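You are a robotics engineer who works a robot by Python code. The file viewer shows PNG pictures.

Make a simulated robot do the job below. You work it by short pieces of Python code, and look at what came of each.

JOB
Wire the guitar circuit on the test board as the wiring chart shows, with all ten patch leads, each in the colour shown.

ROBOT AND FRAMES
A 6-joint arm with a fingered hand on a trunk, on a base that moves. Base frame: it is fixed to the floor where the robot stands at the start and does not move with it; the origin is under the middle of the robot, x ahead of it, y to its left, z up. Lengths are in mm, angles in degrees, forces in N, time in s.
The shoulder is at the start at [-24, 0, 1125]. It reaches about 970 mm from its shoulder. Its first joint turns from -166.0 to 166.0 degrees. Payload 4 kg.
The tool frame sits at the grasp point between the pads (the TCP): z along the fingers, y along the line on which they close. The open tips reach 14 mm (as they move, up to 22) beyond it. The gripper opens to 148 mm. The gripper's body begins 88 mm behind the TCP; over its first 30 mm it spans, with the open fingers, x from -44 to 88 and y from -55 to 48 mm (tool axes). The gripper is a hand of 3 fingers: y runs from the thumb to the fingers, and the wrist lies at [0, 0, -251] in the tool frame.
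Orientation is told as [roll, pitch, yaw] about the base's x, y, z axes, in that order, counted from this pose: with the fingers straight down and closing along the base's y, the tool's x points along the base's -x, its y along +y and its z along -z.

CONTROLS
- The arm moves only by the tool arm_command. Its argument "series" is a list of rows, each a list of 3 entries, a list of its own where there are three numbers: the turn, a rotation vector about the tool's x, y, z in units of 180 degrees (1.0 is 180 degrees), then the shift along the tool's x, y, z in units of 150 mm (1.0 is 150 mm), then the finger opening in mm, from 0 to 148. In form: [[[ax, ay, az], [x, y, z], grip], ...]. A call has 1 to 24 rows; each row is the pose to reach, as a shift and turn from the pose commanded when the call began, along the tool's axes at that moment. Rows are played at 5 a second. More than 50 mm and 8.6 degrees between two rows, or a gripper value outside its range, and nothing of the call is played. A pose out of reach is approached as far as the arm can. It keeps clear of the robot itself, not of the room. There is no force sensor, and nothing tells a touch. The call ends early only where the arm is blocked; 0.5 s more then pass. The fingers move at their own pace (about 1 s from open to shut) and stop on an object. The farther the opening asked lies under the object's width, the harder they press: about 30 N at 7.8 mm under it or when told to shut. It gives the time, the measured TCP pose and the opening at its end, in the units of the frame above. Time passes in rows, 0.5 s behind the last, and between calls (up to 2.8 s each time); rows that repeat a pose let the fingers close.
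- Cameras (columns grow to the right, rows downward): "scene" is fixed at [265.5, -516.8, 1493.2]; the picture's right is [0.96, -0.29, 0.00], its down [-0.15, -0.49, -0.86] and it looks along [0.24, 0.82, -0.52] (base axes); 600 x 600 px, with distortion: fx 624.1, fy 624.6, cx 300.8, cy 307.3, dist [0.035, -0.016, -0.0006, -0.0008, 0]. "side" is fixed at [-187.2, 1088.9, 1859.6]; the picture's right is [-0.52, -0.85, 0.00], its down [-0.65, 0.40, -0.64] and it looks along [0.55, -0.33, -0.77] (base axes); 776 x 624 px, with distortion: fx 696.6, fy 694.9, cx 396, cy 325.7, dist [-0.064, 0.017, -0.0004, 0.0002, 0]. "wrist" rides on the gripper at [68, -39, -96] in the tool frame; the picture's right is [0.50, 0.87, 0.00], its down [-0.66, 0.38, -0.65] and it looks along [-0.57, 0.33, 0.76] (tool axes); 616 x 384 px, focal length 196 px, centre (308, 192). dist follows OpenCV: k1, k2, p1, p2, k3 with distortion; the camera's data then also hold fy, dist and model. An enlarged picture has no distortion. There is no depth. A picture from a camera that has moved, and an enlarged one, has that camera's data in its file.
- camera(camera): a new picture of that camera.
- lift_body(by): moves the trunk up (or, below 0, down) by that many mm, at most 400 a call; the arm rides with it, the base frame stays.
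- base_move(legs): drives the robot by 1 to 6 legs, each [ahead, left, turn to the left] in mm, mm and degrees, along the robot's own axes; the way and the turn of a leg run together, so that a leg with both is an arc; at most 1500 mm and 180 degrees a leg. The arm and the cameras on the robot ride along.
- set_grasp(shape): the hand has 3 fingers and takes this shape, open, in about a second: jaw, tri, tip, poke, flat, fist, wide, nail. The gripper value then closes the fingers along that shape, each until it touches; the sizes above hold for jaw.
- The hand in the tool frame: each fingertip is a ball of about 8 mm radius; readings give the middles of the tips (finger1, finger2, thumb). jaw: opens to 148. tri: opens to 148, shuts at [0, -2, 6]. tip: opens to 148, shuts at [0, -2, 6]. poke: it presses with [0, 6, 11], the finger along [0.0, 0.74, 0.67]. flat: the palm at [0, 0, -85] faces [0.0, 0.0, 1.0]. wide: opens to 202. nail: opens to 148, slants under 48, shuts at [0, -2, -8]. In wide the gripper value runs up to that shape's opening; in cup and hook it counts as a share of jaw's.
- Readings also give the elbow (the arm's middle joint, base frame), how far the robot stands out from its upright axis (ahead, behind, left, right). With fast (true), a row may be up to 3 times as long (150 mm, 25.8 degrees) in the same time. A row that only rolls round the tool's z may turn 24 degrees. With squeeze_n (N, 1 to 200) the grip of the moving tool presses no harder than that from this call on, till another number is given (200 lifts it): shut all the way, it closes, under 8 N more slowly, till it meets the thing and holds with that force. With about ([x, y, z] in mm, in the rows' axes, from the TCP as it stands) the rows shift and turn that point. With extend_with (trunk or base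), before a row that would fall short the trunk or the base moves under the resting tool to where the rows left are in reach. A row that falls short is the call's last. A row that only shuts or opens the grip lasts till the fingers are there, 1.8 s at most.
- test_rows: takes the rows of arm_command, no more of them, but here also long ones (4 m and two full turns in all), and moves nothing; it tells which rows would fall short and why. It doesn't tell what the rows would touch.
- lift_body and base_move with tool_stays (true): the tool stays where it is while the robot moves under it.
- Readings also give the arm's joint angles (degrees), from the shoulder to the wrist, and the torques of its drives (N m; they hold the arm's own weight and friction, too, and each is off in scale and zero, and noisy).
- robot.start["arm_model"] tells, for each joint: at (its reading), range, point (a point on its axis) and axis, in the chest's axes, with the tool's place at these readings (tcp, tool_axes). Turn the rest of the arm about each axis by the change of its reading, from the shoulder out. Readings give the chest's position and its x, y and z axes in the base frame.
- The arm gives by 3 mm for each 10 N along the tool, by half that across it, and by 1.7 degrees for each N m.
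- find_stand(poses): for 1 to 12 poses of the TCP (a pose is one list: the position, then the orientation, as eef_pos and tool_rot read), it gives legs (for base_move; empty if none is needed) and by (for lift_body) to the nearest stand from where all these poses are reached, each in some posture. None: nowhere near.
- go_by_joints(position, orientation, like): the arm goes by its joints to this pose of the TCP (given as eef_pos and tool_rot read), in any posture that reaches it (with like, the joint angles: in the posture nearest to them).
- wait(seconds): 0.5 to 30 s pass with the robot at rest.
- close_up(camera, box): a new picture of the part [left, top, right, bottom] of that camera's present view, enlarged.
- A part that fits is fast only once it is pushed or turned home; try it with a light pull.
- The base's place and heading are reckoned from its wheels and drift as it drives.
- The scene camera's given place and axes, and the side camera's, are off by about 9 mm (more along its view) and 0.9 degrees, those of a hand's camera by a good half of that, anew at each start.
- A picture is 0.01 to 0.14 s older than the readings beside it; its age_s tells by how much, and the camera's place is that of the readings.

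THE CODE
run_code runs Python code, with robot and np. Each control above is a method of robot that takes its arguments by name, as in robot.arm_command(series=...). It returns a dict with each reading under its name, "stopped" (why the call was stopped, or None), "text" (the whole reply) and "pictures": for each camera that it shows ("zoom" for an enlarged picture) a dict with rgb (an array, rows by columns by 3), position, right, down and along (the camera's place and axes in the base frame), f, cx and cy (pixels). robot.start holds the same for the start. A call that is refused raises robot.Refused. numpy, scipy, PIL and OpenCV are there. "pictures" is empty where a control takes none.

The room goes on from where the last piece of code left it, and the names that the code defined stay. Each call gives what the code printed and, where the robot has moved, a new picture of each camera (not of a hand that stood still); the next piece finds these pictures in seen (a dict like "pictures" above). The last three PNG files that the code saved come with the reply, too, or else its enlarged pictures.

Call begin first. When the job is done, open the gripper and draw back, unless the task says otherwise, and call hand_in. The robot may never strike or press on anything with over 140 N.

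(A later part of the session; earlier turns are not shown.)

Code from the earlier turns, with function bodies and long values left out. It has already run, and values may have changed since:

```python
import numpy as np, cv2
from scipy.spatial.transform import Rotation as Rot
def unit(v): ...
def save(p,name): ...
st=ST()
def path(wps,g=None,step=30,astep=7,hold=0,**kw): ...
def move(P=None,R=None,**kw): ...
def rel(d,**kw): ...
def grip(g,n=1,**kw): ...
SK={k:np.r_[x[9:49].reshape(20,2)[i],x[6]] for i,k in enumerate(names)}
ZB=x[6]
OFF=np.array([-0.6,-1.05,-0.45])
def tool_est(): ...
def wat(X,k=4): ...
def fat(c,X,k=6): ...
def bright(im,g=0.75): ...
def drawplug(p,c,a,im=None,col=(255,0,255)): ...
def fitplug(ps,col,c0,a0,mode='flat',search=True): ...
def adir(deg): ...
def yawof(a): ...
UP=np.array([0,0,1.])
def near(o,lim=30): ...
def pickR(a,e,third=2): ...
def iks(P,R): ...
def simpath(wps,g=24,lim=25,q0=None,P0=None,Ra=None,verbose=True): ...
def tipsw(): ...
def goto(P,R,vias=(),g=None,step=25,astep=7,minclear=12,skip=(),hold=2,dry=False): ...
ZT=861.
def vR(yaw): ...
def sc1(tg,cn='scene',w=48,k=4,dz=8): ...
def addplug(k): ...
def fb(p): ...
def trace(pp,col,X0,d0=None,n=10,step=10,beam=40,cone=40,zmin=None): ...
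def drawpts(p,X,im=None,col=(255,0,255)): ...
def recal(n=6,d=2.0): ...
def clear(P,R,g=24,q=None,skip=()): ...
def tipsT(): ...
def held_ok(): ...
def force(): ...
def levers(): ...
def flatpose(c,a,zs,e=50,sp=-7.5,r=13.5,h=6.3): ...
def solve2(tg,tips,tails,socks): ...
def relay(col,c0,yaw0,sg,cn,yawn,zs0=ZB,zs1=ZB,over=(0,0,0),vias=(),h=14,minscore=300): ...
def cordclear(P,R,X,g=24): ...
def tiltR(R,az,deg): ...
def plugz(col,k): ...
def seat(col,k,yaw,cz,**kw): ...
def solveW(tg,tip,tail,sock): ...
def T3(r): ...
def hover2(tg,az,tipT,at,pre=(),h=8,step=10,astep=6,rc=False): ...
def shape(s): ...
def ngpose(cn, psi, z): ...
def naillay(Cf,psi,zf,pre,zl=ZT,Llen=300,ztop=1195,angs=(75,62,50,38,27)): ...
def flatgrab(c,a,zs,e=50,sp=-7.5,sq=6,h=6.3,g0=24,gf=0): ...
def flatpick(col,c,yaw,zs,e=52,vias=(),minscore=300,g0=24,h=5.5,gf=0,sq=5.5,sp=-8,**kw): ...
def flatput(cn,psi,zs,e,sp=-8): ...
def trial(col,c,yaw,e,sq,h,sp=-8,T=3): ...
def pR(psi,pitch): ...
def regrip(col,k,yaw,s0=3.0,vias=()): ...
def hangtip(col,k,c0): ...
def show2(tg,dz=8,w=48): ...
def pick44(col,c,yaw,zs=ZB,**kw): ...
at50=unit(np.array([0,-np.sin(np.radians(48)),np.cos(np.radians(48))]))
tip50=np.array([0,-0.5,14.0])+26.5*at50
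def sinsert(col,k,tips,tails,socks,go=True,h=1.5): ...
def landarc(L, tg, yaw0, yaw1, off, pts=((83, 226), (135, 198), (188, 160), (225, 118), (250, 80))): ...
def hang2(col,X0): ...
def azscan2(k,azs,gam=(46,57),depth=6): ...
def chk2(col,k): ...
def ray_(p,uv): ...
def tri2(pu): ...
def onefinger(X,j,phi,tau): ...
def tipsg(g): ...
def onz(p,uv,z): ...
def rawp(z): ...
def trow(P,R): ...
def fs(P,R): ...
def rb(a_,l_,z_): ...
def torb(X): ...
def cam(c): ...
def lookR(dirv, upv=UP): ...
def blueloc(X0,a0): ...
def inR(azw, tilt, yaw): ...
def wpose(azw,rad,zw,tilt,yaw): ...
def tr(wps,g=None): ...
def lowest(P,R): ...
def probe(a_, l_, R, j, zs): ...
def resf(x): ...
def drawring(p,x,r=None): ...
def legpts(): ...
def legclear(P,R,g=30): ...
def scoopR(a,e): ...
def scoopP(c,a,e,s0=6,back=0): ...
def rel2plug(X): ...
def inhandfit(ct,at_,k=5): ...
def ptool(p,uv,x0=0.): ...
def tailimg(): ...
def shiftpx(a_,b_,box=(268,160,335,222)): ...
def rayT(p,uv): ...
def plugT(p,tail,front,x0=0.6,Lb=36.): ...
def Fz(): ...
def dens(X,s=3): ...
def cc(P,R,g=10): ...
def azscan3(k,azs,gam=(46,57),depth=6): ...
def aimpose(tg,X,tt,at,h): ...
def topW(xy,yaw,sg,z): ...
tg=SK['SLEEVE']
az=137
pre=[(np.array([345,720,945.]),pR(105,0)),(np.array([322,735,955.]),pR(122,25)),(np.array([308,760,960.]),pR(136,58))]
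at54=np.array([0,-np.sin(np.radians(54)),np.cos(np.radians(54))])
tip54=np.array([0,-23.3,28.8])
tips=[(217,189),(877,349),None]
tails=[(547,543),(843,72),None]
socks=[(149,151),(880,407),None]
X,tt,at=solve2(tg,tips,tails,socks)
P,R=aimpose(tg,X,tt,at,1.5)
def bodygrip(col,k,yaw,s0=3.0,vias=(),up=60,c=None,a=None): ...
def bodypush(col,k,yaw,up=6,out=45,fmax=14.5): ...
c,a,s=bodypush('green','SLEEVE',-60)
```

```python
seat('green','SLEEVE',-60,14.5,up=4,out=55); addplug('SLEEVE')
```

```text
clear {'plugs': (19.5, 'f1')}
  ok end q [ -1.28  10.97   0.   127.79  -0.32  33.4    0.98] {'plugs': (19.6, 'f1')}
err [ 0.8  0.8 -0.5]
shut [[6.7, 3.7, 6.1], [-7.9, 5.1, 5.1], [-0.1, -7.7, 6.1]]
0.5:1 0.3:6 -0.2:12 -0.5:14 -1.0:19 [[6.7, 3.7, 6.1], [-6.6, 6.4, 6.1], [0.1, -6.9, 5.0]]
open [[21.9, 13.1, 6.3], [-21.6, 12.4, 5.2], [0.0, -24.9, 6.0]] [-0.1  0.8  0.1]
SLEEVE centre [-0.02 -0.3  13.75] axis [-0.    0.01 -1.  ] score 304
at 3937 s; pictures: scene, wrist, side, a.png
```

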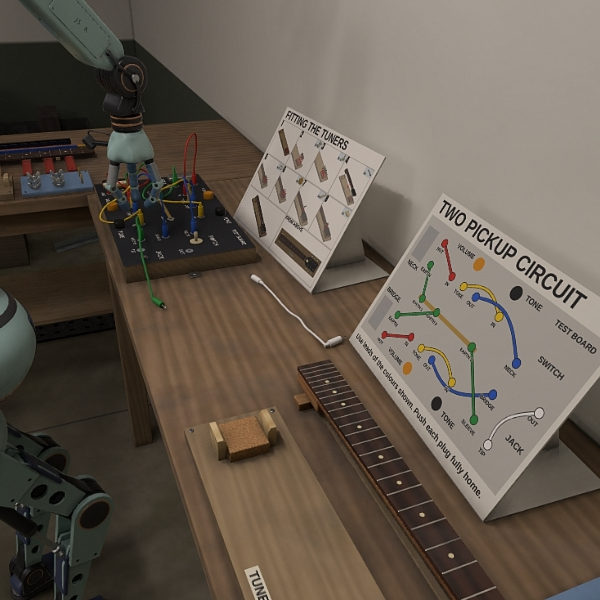

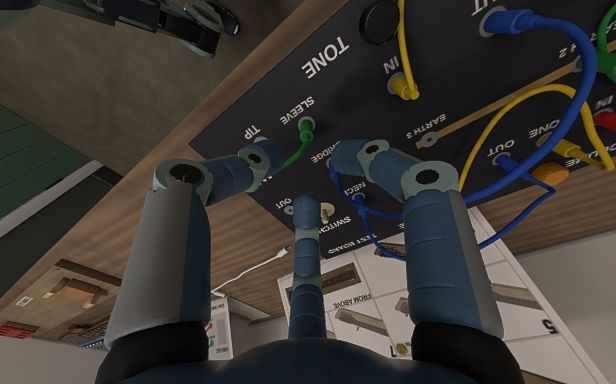

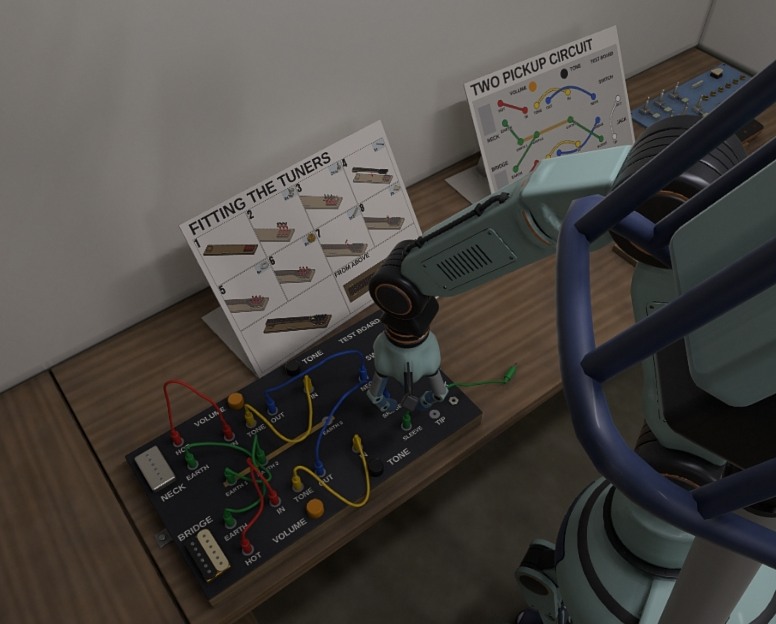

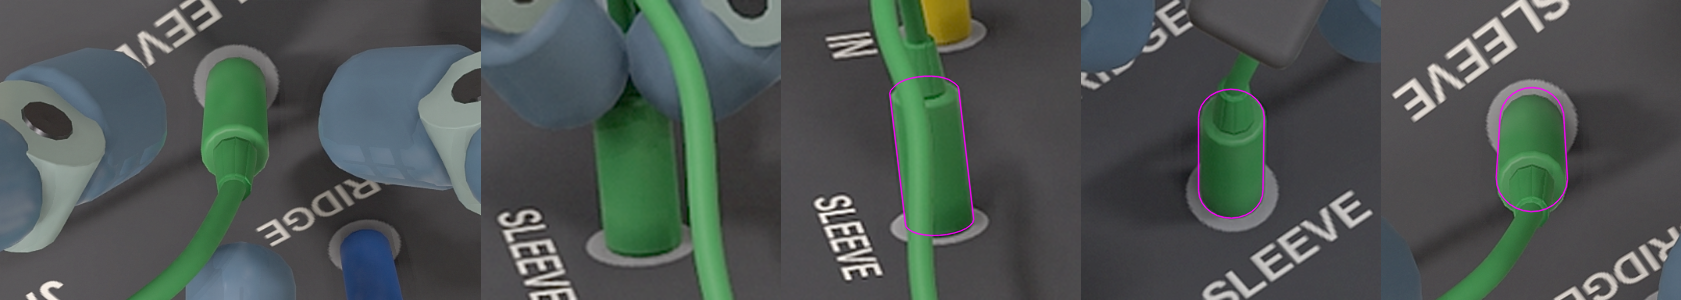

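```python
rel([0,0,70],step=15,hold=1)
X0=np.array([325,535,867.]); pp=[fb(fat('side',X0,5)),fb(fat('scene',X0,5))]
c,a,s=fitplug(pp,'green',X0,adir(-60),'flat'); print(c,yawof(a),s); save(np.hstack([cv2.resize(drawplug(p,c,a),(600,540)) for p in pp]),'a.png')
P,R=flatpose(c,a,ZT,44); print({k:(round(v[0]),v[1]) for k,v in near(clear(P,R,24),40).items()},[q.round() for q in iks(P,R)])
chk2('green','SLEEVE')
```

```text
[316.8  556.52 867.  ] -64.31414409315619 305.49896739690473
{'tedge': (-4, 'tip0'), 'table': (0, 'f0'), 'board': (17, 'f1')} [array([  1.,  29.,   0., 143., -88.,  46.,   1.])]
SLEEVE centre [-0.1 -0.5 13.3] axis [ 0.    0.01 -1.  ] score 340
at 3938 s; pictures: scene, wrist, side, a.png
```

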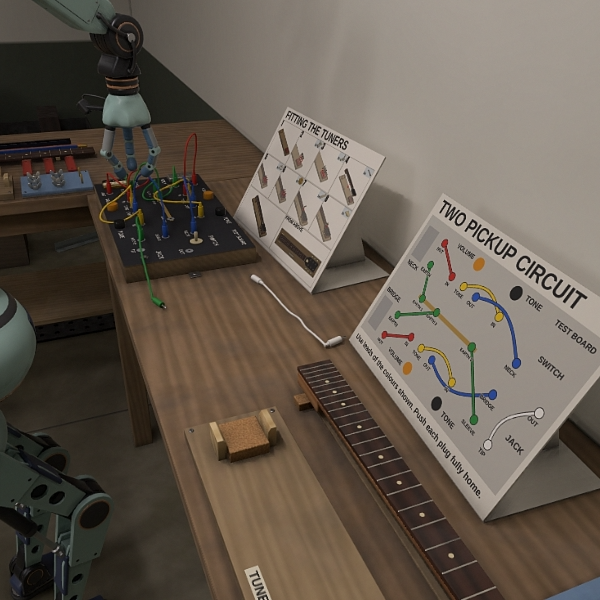

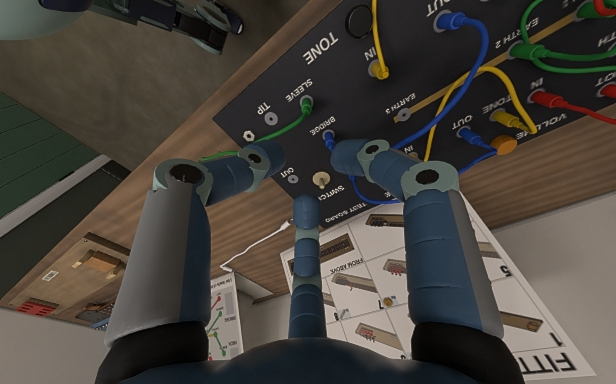

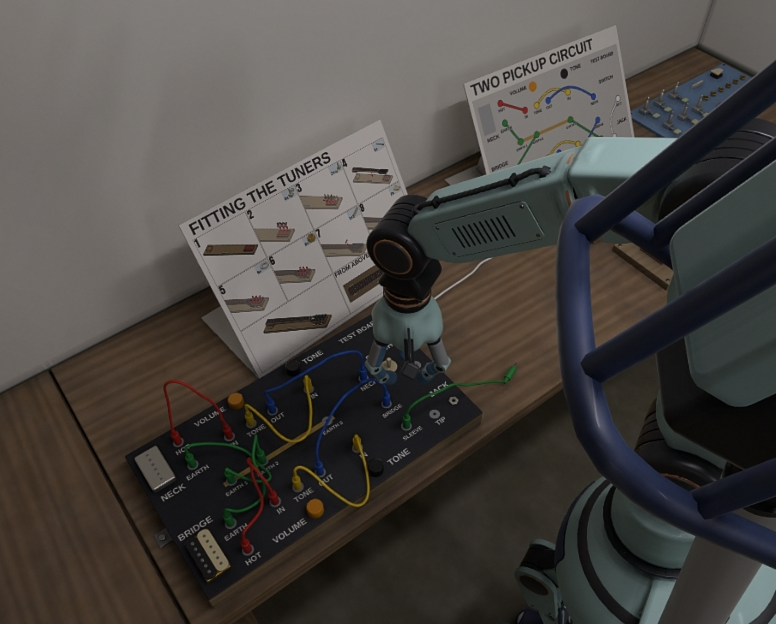

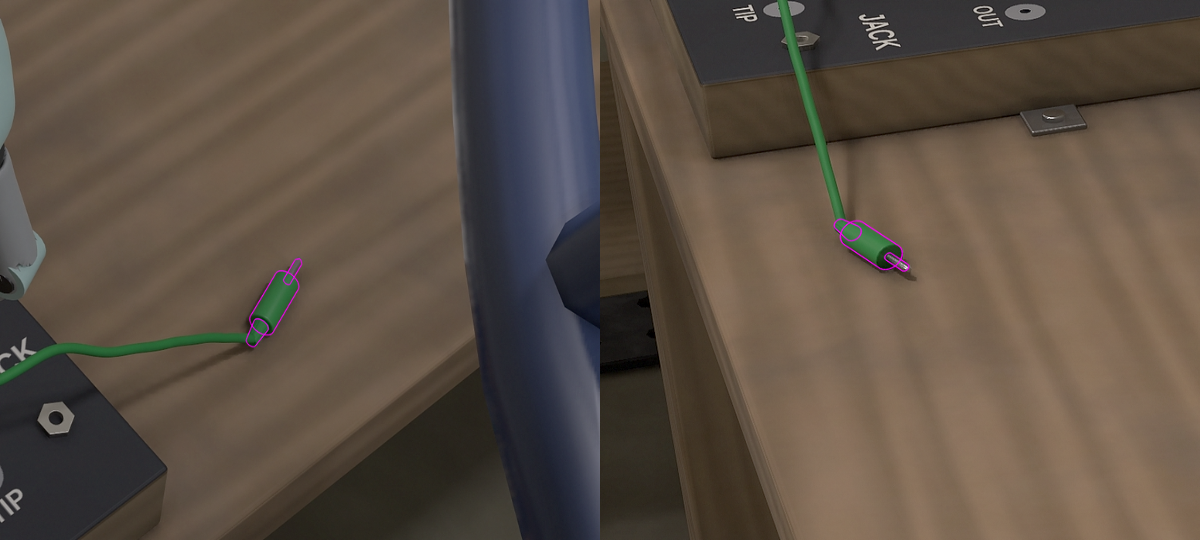

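```python
c,a=relay('green',c[:2],yawof(a),1,(430,585),-57,zs0=ZT,zs1=ZT,vias=[[330,640,1080],[320,560,1020]],h=16,minscore=250)
```

```text
ok end q [ 35.87  10.65   0.   136.27  10.13  27.06 139.11] {}
plug [318.61 556.59 867.  ] yaw -63.6 score 370 {'tedge': (-0.1, 'tip1'), 'table': (9.6, 'f0')} q [ 36.   10.8   0.  136.2  10.4  27.3 138.6] [ 2.01  1.22 -0.9 ]
down [-0.33  0.2   1.1 ] [7.6 7.  7.6]
shut 15.3 [[10.0, 7.1, 3.8], [-9.4, 7.4, 4.6], [0.3, -16.3, 6.3]] [-0.03  0.1   1.3 ] [9.79 8.99 7.33]
  ok end q [ 30.1   27.8    0.   115.63   7.88  30.   139.74] {'table': (10.5, 'f0'), 'tedge': (18.5, 'tip1')}
[[9.4, 7.4, 3.8], [-9.2, 7.3, 4.1], [0.3, -16.3, 6.3]]
laid [429.43 586.82 867.  ] -56.072476504870025 365.40083729831554
at 3960 s; pictures: scene, wrist, side, a.png, b.png
```

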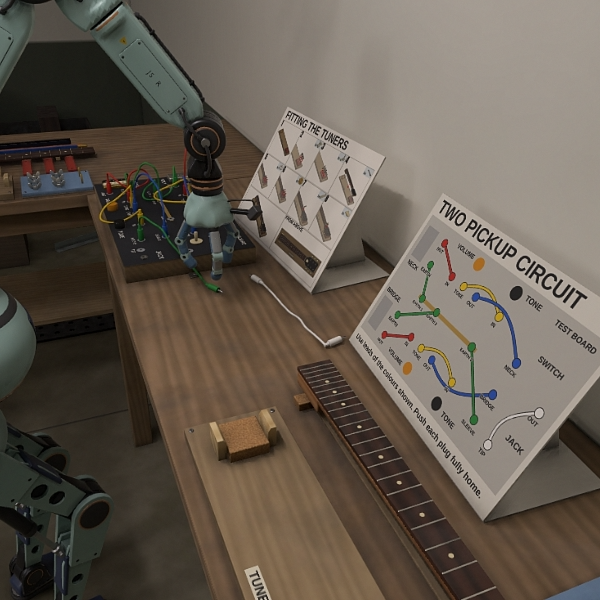

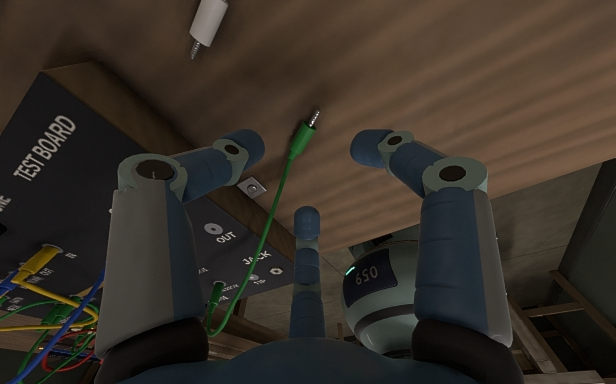

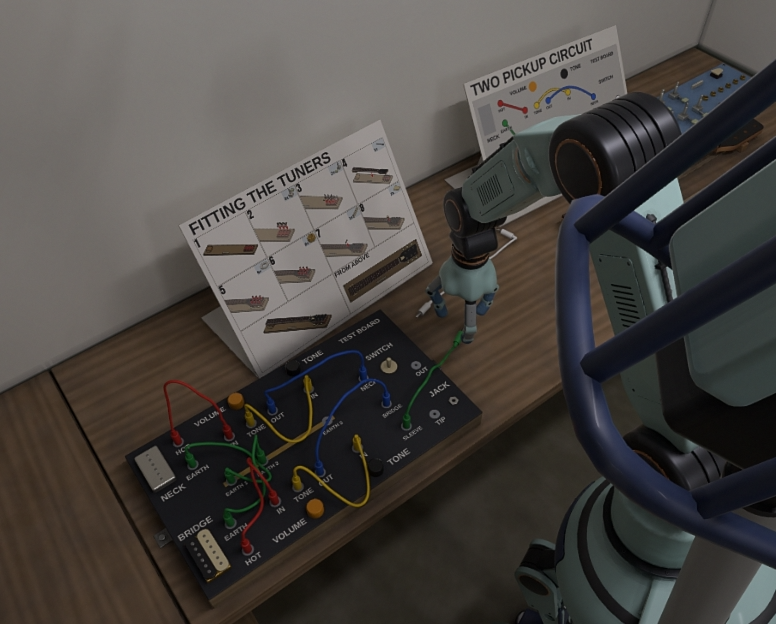

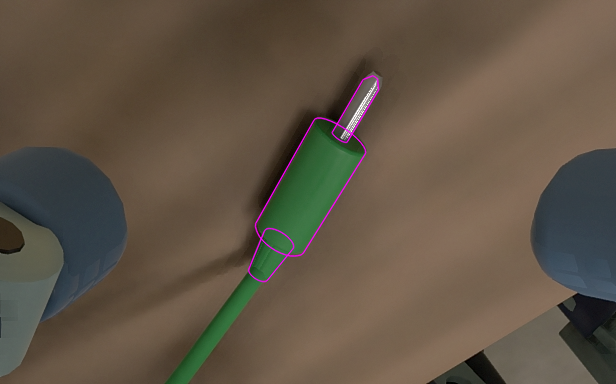

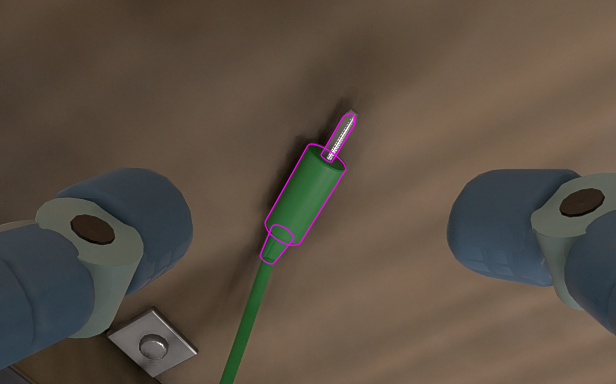

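```python
Xm=np.array([370,680,920.]); pp=[wat(Xm,1.3),fb(fat('side',Xm,4)),fb(fat('scene',Xm,4))]
r=trace(pp,'green',c-a*23,unit(-a+UP*0.5),n=24,step=10,cone=45); XG=np.array(r[0] if isinstance(r,tuple) else r); print(XG[::2].round().astype(int).tolist())
save(np.hstack([cv2.resize(drawpts(p,XG),(600,500)) for p in pp]),'a.png')
for e in (44,50,56):
    P,R=flatpose(c,a,ZT,e); print(e,{k:(round(v[0]),v[1]) for k,v in near(clear(P,R,24),40).items()},cordclear(P,R,dens(XG)[5:],24),[q.round() for q in iks(P,R)])
```

```text
[[417, 606, 867], [408, 617, 881], [398, 629, 893], [387, 642, 904], [377, 656, 914], [367, 668, 927], [357, 682, 937], [350, 697, 949], [340, 711, 957], [328, 727, 963], [319, 744, 964], [311, 762, 961], [306, 775, 947]]
44 {'board': (-1, 'f1'), 'table': (0, 'f0')} (np.float64(-8.600770709008671), 'body-128', np.int64(34)) [array([  5.,  33.,   0., 128., -88.,  44., -16.]), array([  5.,  33.,   0., 128.,  92., -45., 164.])]
50 {'table': (1, 'f0'), 'board': (5, 'f1')} (np.float64(4.4092622654301294), 'body-128', np.int64(32)) [array([  8.,  30.,   0., 128., -85.,  38., -23.]), array([  8.,  30.,   0., 128.,  95., -38., 157.])]
56 {'table': (2, 'f1'), 'board': (10, 'f1')} (np.float64(15.83504962302193), 'f0', np.int64(0)) [array([ 11.,  28.,   0., 127., -79.,  32., -32.]), array([ 11.,  28.,   0., 127., 101., -32., 148.])]
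at 3960 s; pictures: a.png
```

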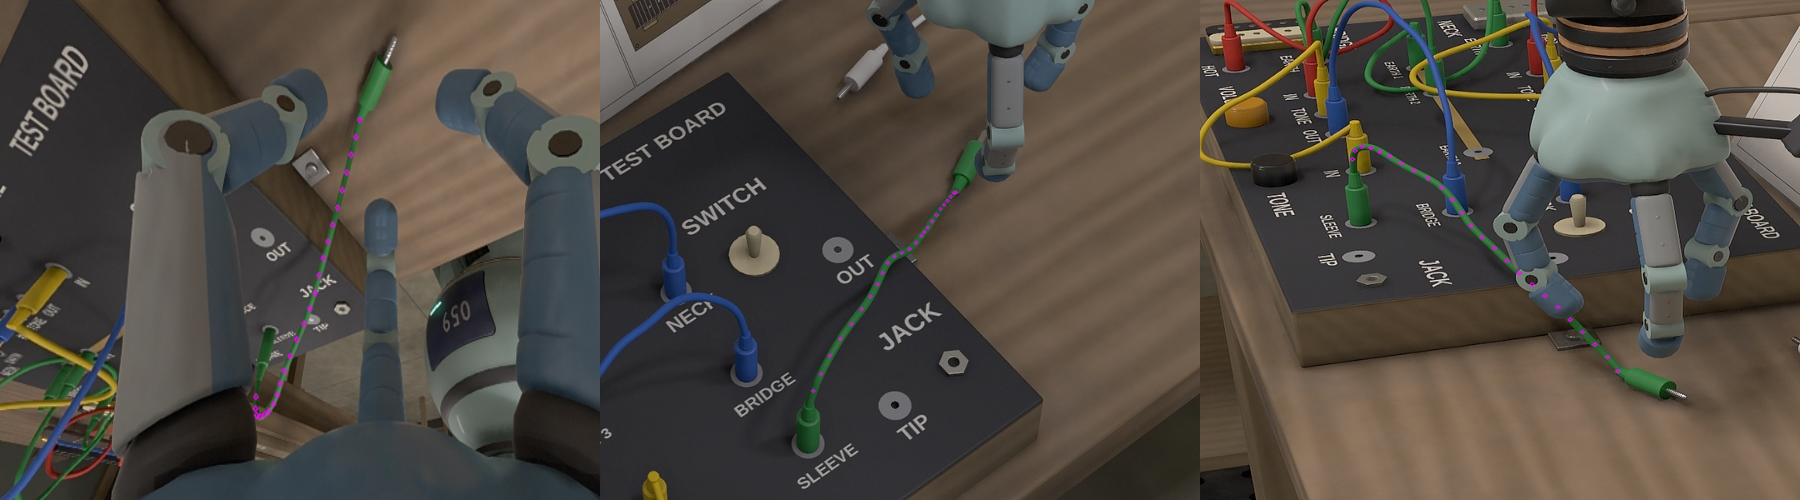

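```python
A0=SK['SLEEVE']
for d in (-57,-65,-72,-78):
    Z_=Rot.from_euler('z',d+57.1,degrees=True).as_matrix(); cc_=A0+Z_@(c-A0); Xr=A0+(XG-A0)@Z_.T
    for e in (44,47):
        P,R=flatpose(cc_,adir(d),ZT,e); print(d,cc_.round(),e,{k:(round(v[0]),v[1]) for k,v in near(clear(P,R,24),40).items()},round(cordclear(P,R,dens(Xr)[5:],24)[0]),[q[3:].round() for q in iks(P,R) if q[5]>0])
```

```text
-57 [430. 587. 867.] 44 {'board': (-1, 'f1'), 'table': (0, 'f0')} -8 [array([127., -87.,  45., -17.])]
-57 [430. 587. 867.] 47 {'table': (0, 'f0'), 'board': (2, 'f1')} -2 [array([127., -85.,  41., -20.])]
-65 [402. 572. 867.] 44 {'table': (0, 'f0'), 'board': (11, 'f1'), 'tedge': (28, 'f0')} -8 [array([128., -80.,  46., -16.])]
-65 [402. 572. 867.] 47 {'table': (0, 'f0'), 'board': (14, 'f1'), 'tedge': (30, 'f0')} -2 [array([129., -79.,  43., -18.])]
-72 [376. 561. 867.] 44 {'table': (0, 'f0'), 'tedge': (16, 'f0'), 'board': (18, 'f1')} -8 [array([129., -74.,  47., -15.])]
-72 [376. 561. 867.] 47 {'table': (0, 'f0'), 'tedge': (18, 'f0'), 'board': (23, 'f1')} -2 [array([130., -73.,  44., -17.])]
-78 [353. 555. 867.] 44 {'table': (0, 'f0'), 'tedge': (7, 'f0'), 'board': (24, 'body-128')} -8 [array([130., -68.,  48., -13.])]
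-78 [353. 555. 867.] 47 {'table': (0, 'f0'), 'tedge': (8, 'f0'), 'board': (28, 'f1')} -2 [array([131., -68.,  45., -16.])]
at 3960 s; pictures: none, as the robot has not moved
```

```python
c,a=relay('green',c[:2],yawof(a),1,(385,563),-70,zs0=ZT,zs1=ZT,h=14,minscore=250)
P,R=flatpose(c,a,ZT,47); o=clear(P,R,24); print(near(o,30)); assert o['board'][0]>12
rel([0,0,50],step=15,hold=1)
ok=flatpick('green',c[:2],yawof(a),ZT,e=47,h=5.3,sq=4.5,minscore=250,vias=[[400,560,1000]]); print(ok)
```

```text
ok end q [ 30.42  21.6    0.   115.34   6.69  36.45 139.94] {}
plug [429.   586.98 867.  ] yaw -55.9 score 377 {'table': (9.6, 'f0')} q [ 30.5  21.6   0.  115.4   6.9  36.5 139.7] [0.55 0.72 1.  ]
down [-0.12  1.37  1.4 ] [7.27 7.33 7.5 ]
shut 16.0 [[11.2, 6.9, 5.1], [-10.8, 7.7, 4.8], [0.4, -15.1, 6.0]] [-0.22  1.17  1.2 ] [8.36 8.69 7.55]
  ok end q [ 33.19  24.05   0.   124.4   10.07  25.31 147.38] {'table': (10.5, 'f0')}
[[12.7, 8.0, 5.2], [-13.3, 8.3, 5.6], [0.4, -15.1, 6.0]]
laid [385.21 560.9  867.  ] -64.36307760980813 375.79575774769944
{'table': (0.5, 'f0'), 'tedge': (20.0, 'f0'), 'board': (22.2, 'f1')}
  ok end q [  3.96  21.2    0.   133.42 -71.87  45.27 -25.1 ] {}
plug [384.63 561.81 867.  ] yaw -64.6 score 384 {'table': (0.5, 'f0'), 'tedge': (19.9, 'f0'), 'board': (21.5, 'f1')} q [  4.   21.1   0.  133.4 -71.6  45.1 -25.6]
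recal [0.44 0.94 0.26] [0.67 0.36 0.71] [0.15 0.27 0.1 ] [0.06 0.03 0.  ]
again [384.71 562.4  867.  ] -64.59390564325358
bias [-0.5  0.3 -0.4] tips z [ 8.4  9.2 28.1]
shut [[12.9, 5.0, 3.6], [-11.5, 4.1, 4.9], [-0.4, -11.1, 4.3]] tips z [ 8.   7.6 18.4]
lifted [[12.9, 5.0, 3.6], [-11.5, 4.1, 4.9], [-0.4, -11.1, 4.3]]
True
at 4003 s; pictures: scene, wrist, side, a.png, b.png
```

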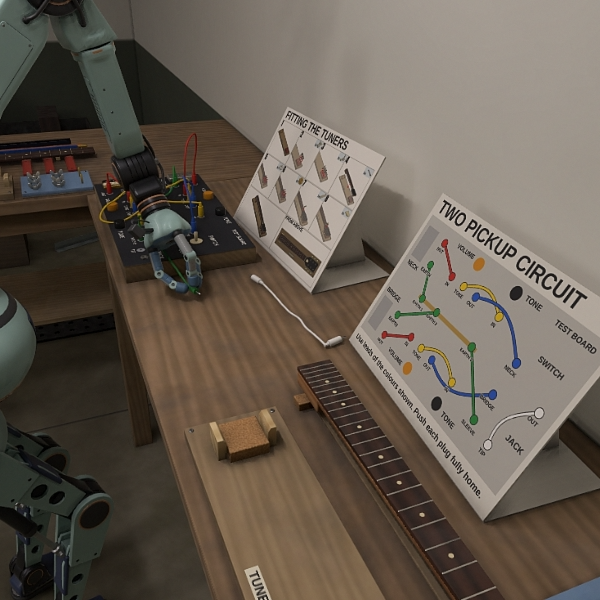

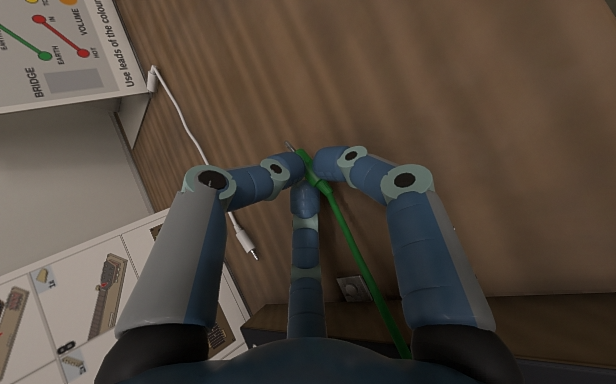

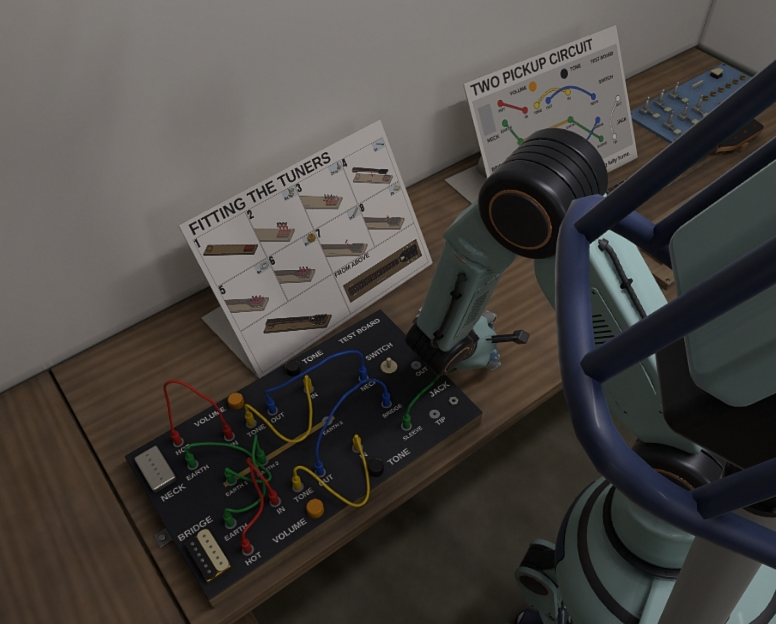

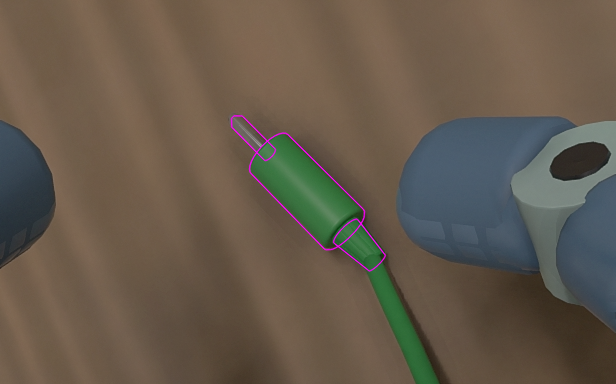

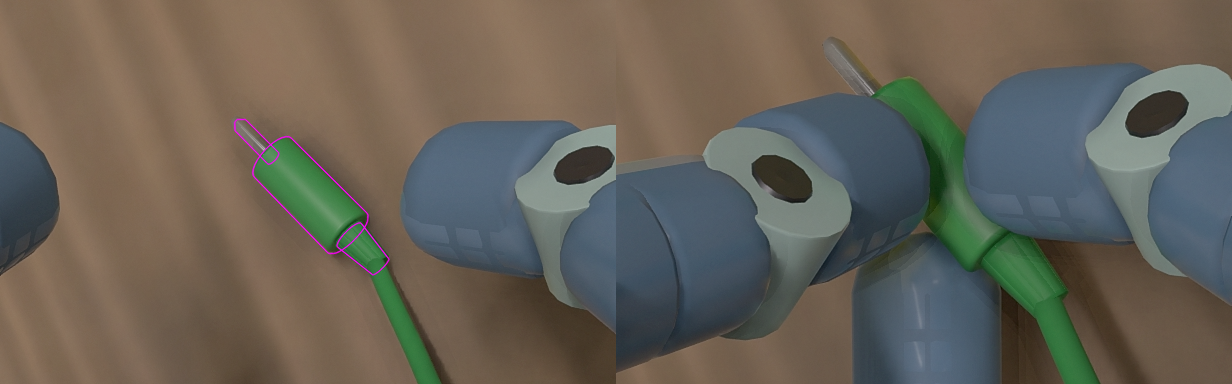

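```python
tg=SK['sOUT']; az=-45
def pRe(psi,pitch,e): return tiltR(pickR(adir(psi),e),psi,pitch)
pre=[(np.array([388,578,935.]),pRe(-64,5,47)),(np.array([405,615,958.]),pRe(-58,38,47)),(np.array([408,665,962.]),pRe(-48,68,47))]
for P,R in pre: print({k:round(v[0]) for k,v in near(clear(P,R,10),30).items()},cc(P,R))
hover2(tg,az,tip50,at50,pre,h=9)
```

```text
{} {}
{} {}
{} {}
  ok end q [  32.13   40.58    0.     91.04   33.58   83.87 -155.64] {}
[[12.9, 4.8, 4.9], [-11.5, 4.1, 4.9], [-0.9, -10.3, 4.3]] [-0.6 -1.   0.1] [  32.2   40.3    0.    91.7   33.5   83.4 -156. ]
at 4010 s; pictures: scene, wrist, side, a.png
```

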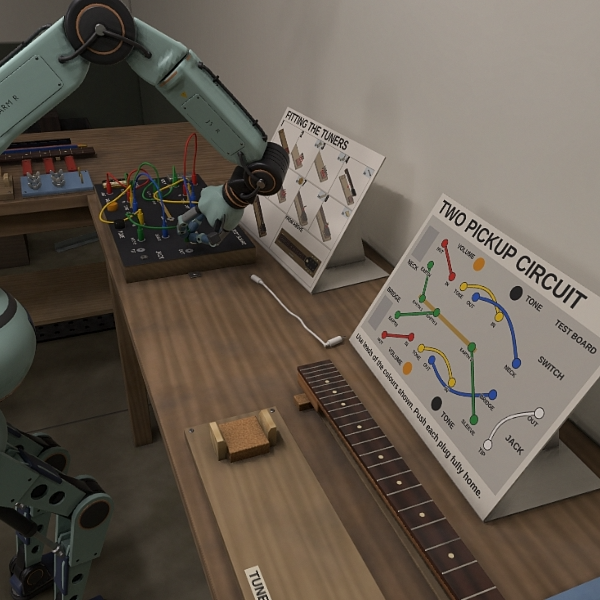

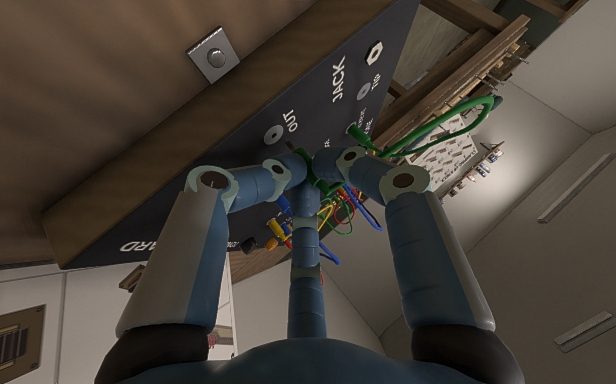

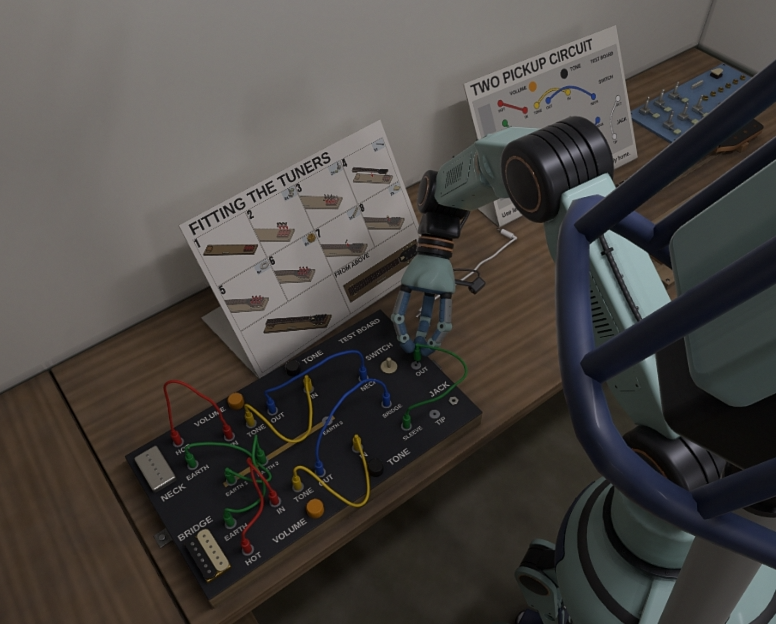

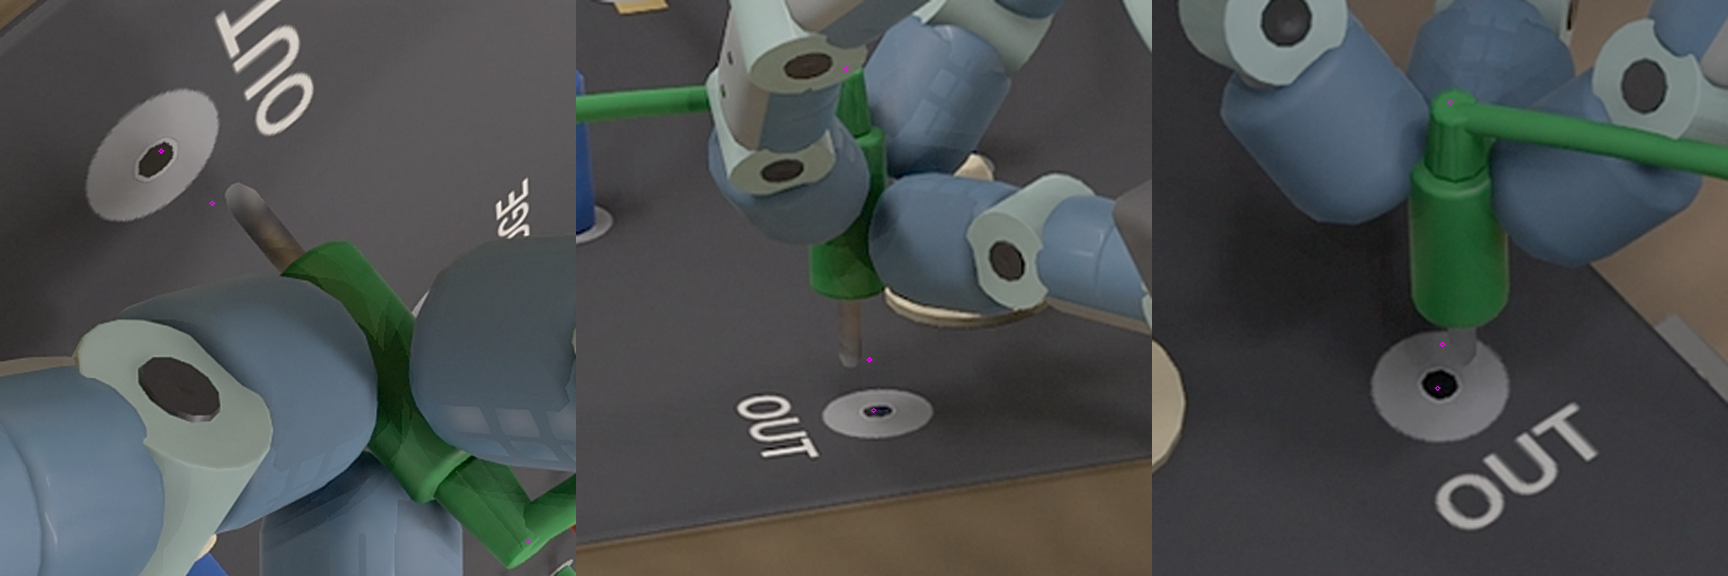

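```python
tips=[(232,187),(850,365),(1463,368)]; tails=[(528,548),None,(1453,103)]; socks=[(155,158),(877,411),(1440,384)]
c=sinsert('green','sOUT',tips,tails,socks); print(c)
```

```text
tip-tg [-4.03 -0.33  8.43] [0.12 0.37 0.48] tail-tg [-1.02 -0.09 58.72] [0.11 0.11] len 50.4 axis [-0.06 -0.   -1.  ] tool [  2.66 -18.7   34.28] [ 0.05 -0.71  0.7 ]
-1 z 937.8 F -1.0 dtips 1.4 | -2 z 937.3 F -0.3 dtips 1.4 | -3 z 936.2 F -1.0 dtips 1.4 | -4 z 935.9 F -0.4 dtips 1.4 | 
-1 z 934.6 F 1.2 dtips 0.0 | -2 z 933.6 F 1.3 dtips 0.0 | -3 z 933.2 F 1.7 dtips 1.2 | -4 z 933.9 F 2.8 dtips 1.3 | -5 z 932.3 F 3.4 dtips 1.3 | 
depth 9.0 [[10.7, 4.7, 6.3], [-10.2, 2.7, 5.3], [-0.6, -8.0, 4.0]]
open [[18.7, 11.4, 5.8], [-18.4, 10.8, 5.6], [0.1, -23.0, 5.9]] [-1.26  1.47 -0.18]
sOUT centre [ 0.6  0.9 20.9] axis [ 0.   -0.05 -1.  ] score 371
[398.85 701.58 922.04]
at 4021 s; pictures: scene, wrist, side, b.png, a.png
```

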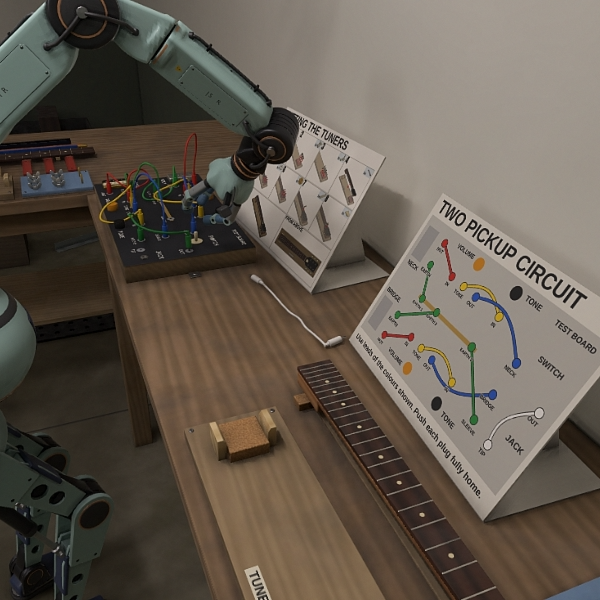

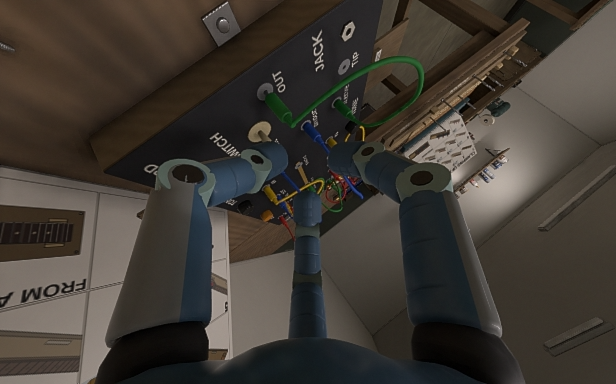

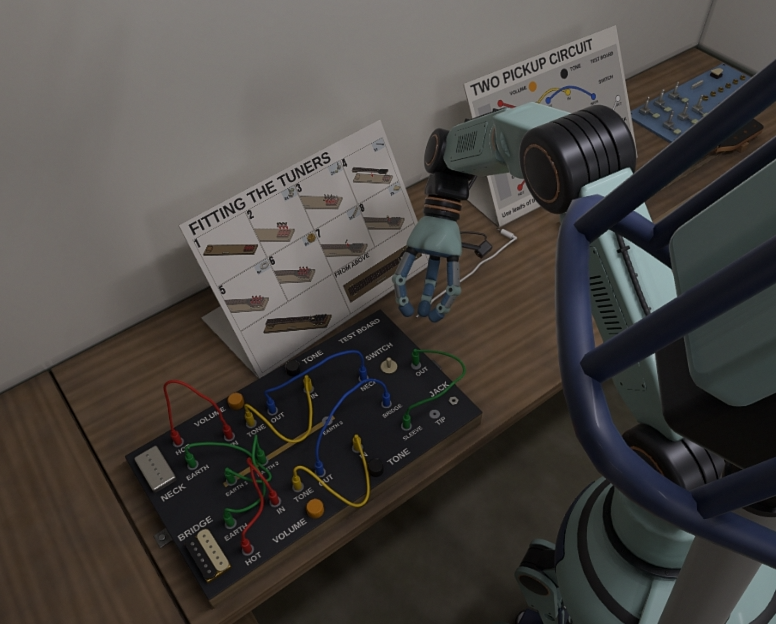

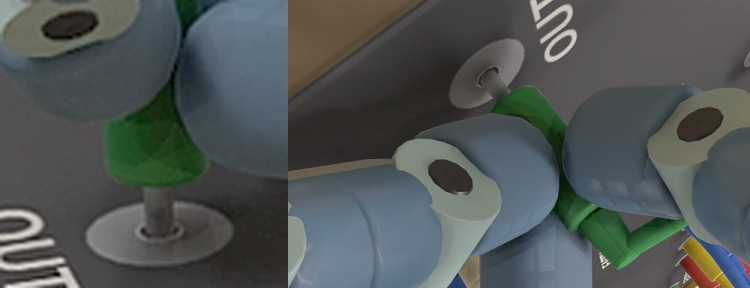

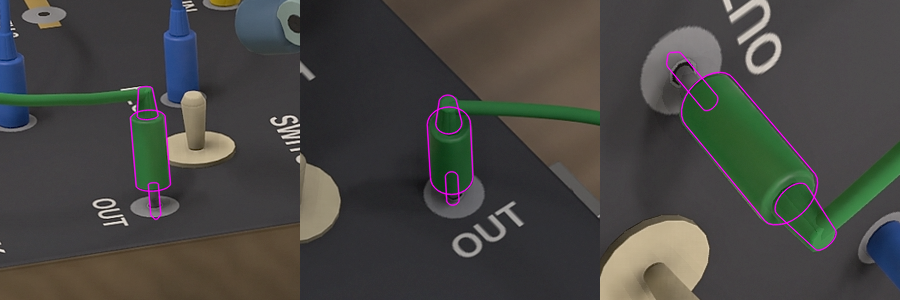

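```python
for yaw in (-105,-120,-130):
    P=c+UP*9; print(yaw,{k:(round(v[0]),v[1]) for k,v in near(clear(P,vR(yaw),32),30).items()},cc(P,vR(yaw),32),[q[3:].round() for q in iks(P,vR(yaw)) if q[5]>0])
assert clear(c+UP*9,vR(-122),32)['switch'][0]>8
regrip('green','sOUT',-122,vias=[st.Pc+[0,-5,45]])
```

```text
-105 {'switch': (8, 'f0'), 'board': (26, 'f2')} {} [array([118.,   3.,  36.,  27.])]
-120 {'switch': (14, 'tip0'), 'board': (26, 'f2')} {} [array([118.,   3.,  36.,  42.])]
-130 {'switch': (18, 'tip0'), 'board': (26, 'f0')} {} [array([118.,   3.,  36.,  52.])]
sOUT centre [ 0.6  0.9 20.9] axis [-0.   -0.05 -1.  ] score 371
  ok end q [ 14.72  12.49   0.   114.86   2.81  45.08  44.87] {}
recal [ 0.36 -0.61  0.01] [0.23 0.7  0.42] [-0.14 -0.03  0.24] [0. 0. 0.]
again [ 0.8 -0.1 20.9] [-0.01 -0.04 -1.  ] 123
shut [[9.8, 5.8, 6.3], [-11.2, 6.1, 4.9], [-0.4, -9.9, 5.1]]
out [[9.8, 5.8, 6.3], [-11.2, 6.1, 4.9], [-0.4, -9.9, 5.1]]
aligned [[8.7, 5.3, 4.8], [-10.6, 6.1, 4.8], [0.2, -9.8, 4.4]] 9.7
at 4048 s; pictures: scene, wrist, side, 4550_zoom.png, 4558_zoom.png, 4559_zoom.png
```

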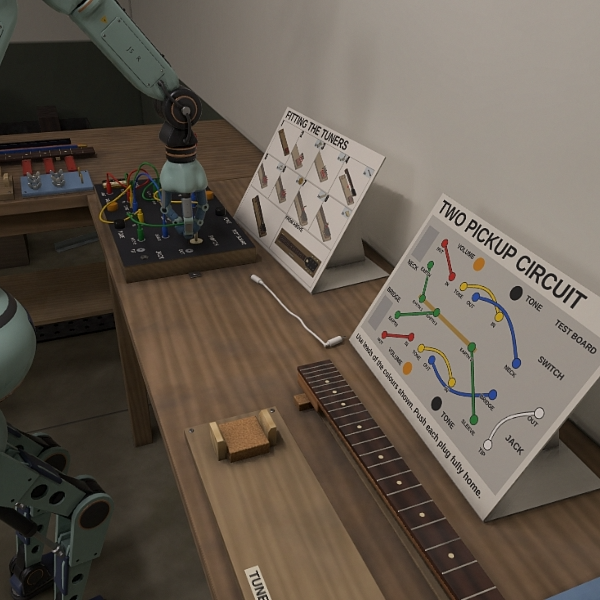

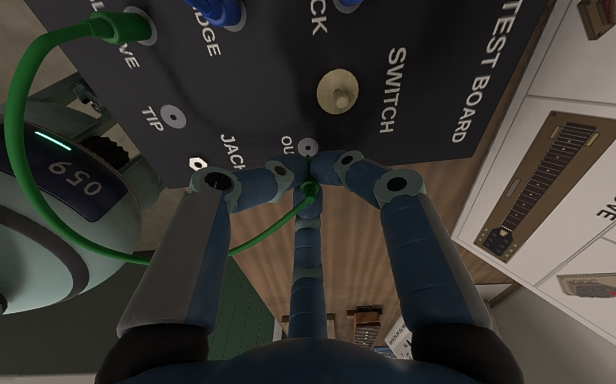

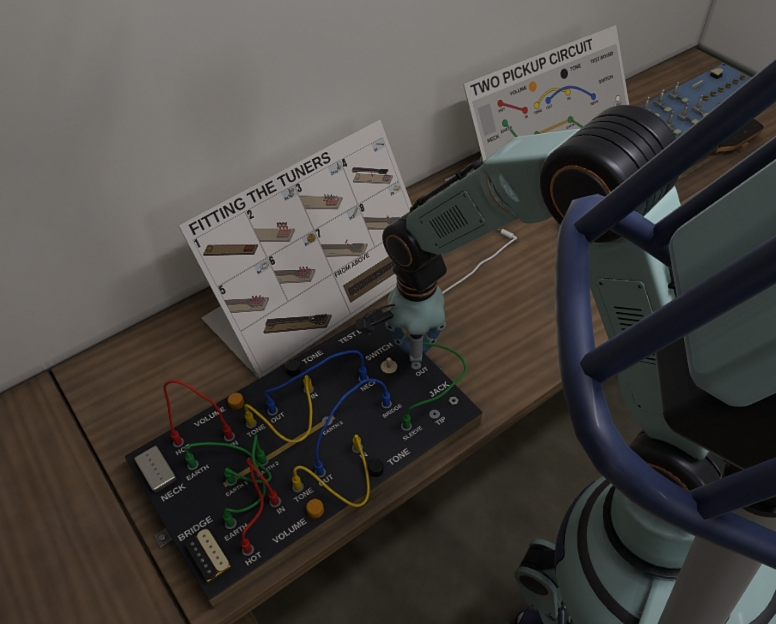

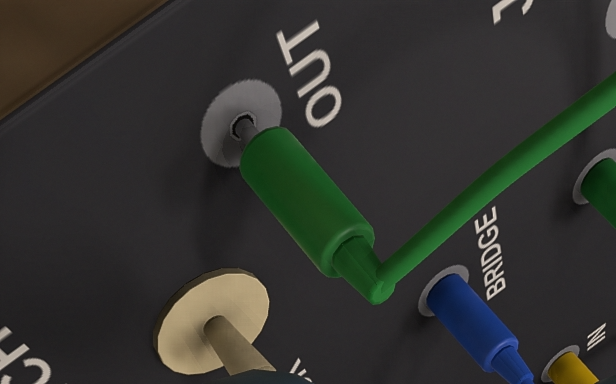

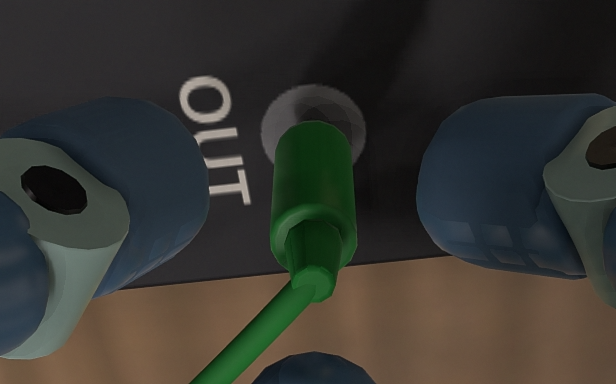

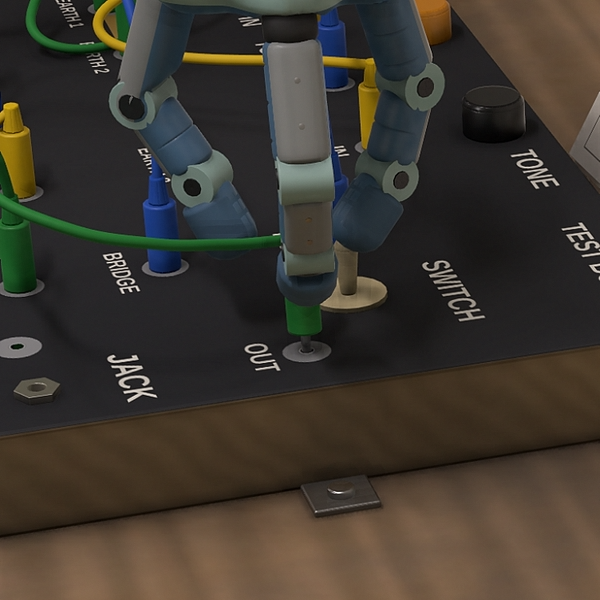

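```python
W=[(np.array([398,700,985.]),vR(-120)),(np.array([392,725,1040.]),vR(-116)),(np.array([386,790,1056.]),vR(-110)),(np.array([381,882,1050.]),vR(-105))]
ok,q,w,qs=simpath(W,10); assert ok
for P,R in W: print(cc(P,R))
path(W,step=8,astep=4,hold=2); print(st.r['fingertips'])
Xm=np.array([350,830,990.]); save(np.hstack([bright(fb(fat('scene',Xm,4))),cv2.resize(bright(fb(fat('side',Xm,4))),(746,600))]),'a.png')
```

```text
ok end q [-7.28 15.67  0.   98.1  -1.16 58.44 52.26] {}
{}
{}
{}
{}
[[8.7, 5.3, 4.8], [-10.6, 6.1, 4.8], [0.2, -9.8, 4.4]]
at 4056 s; pictures: scene, wrist, side, a.png
```

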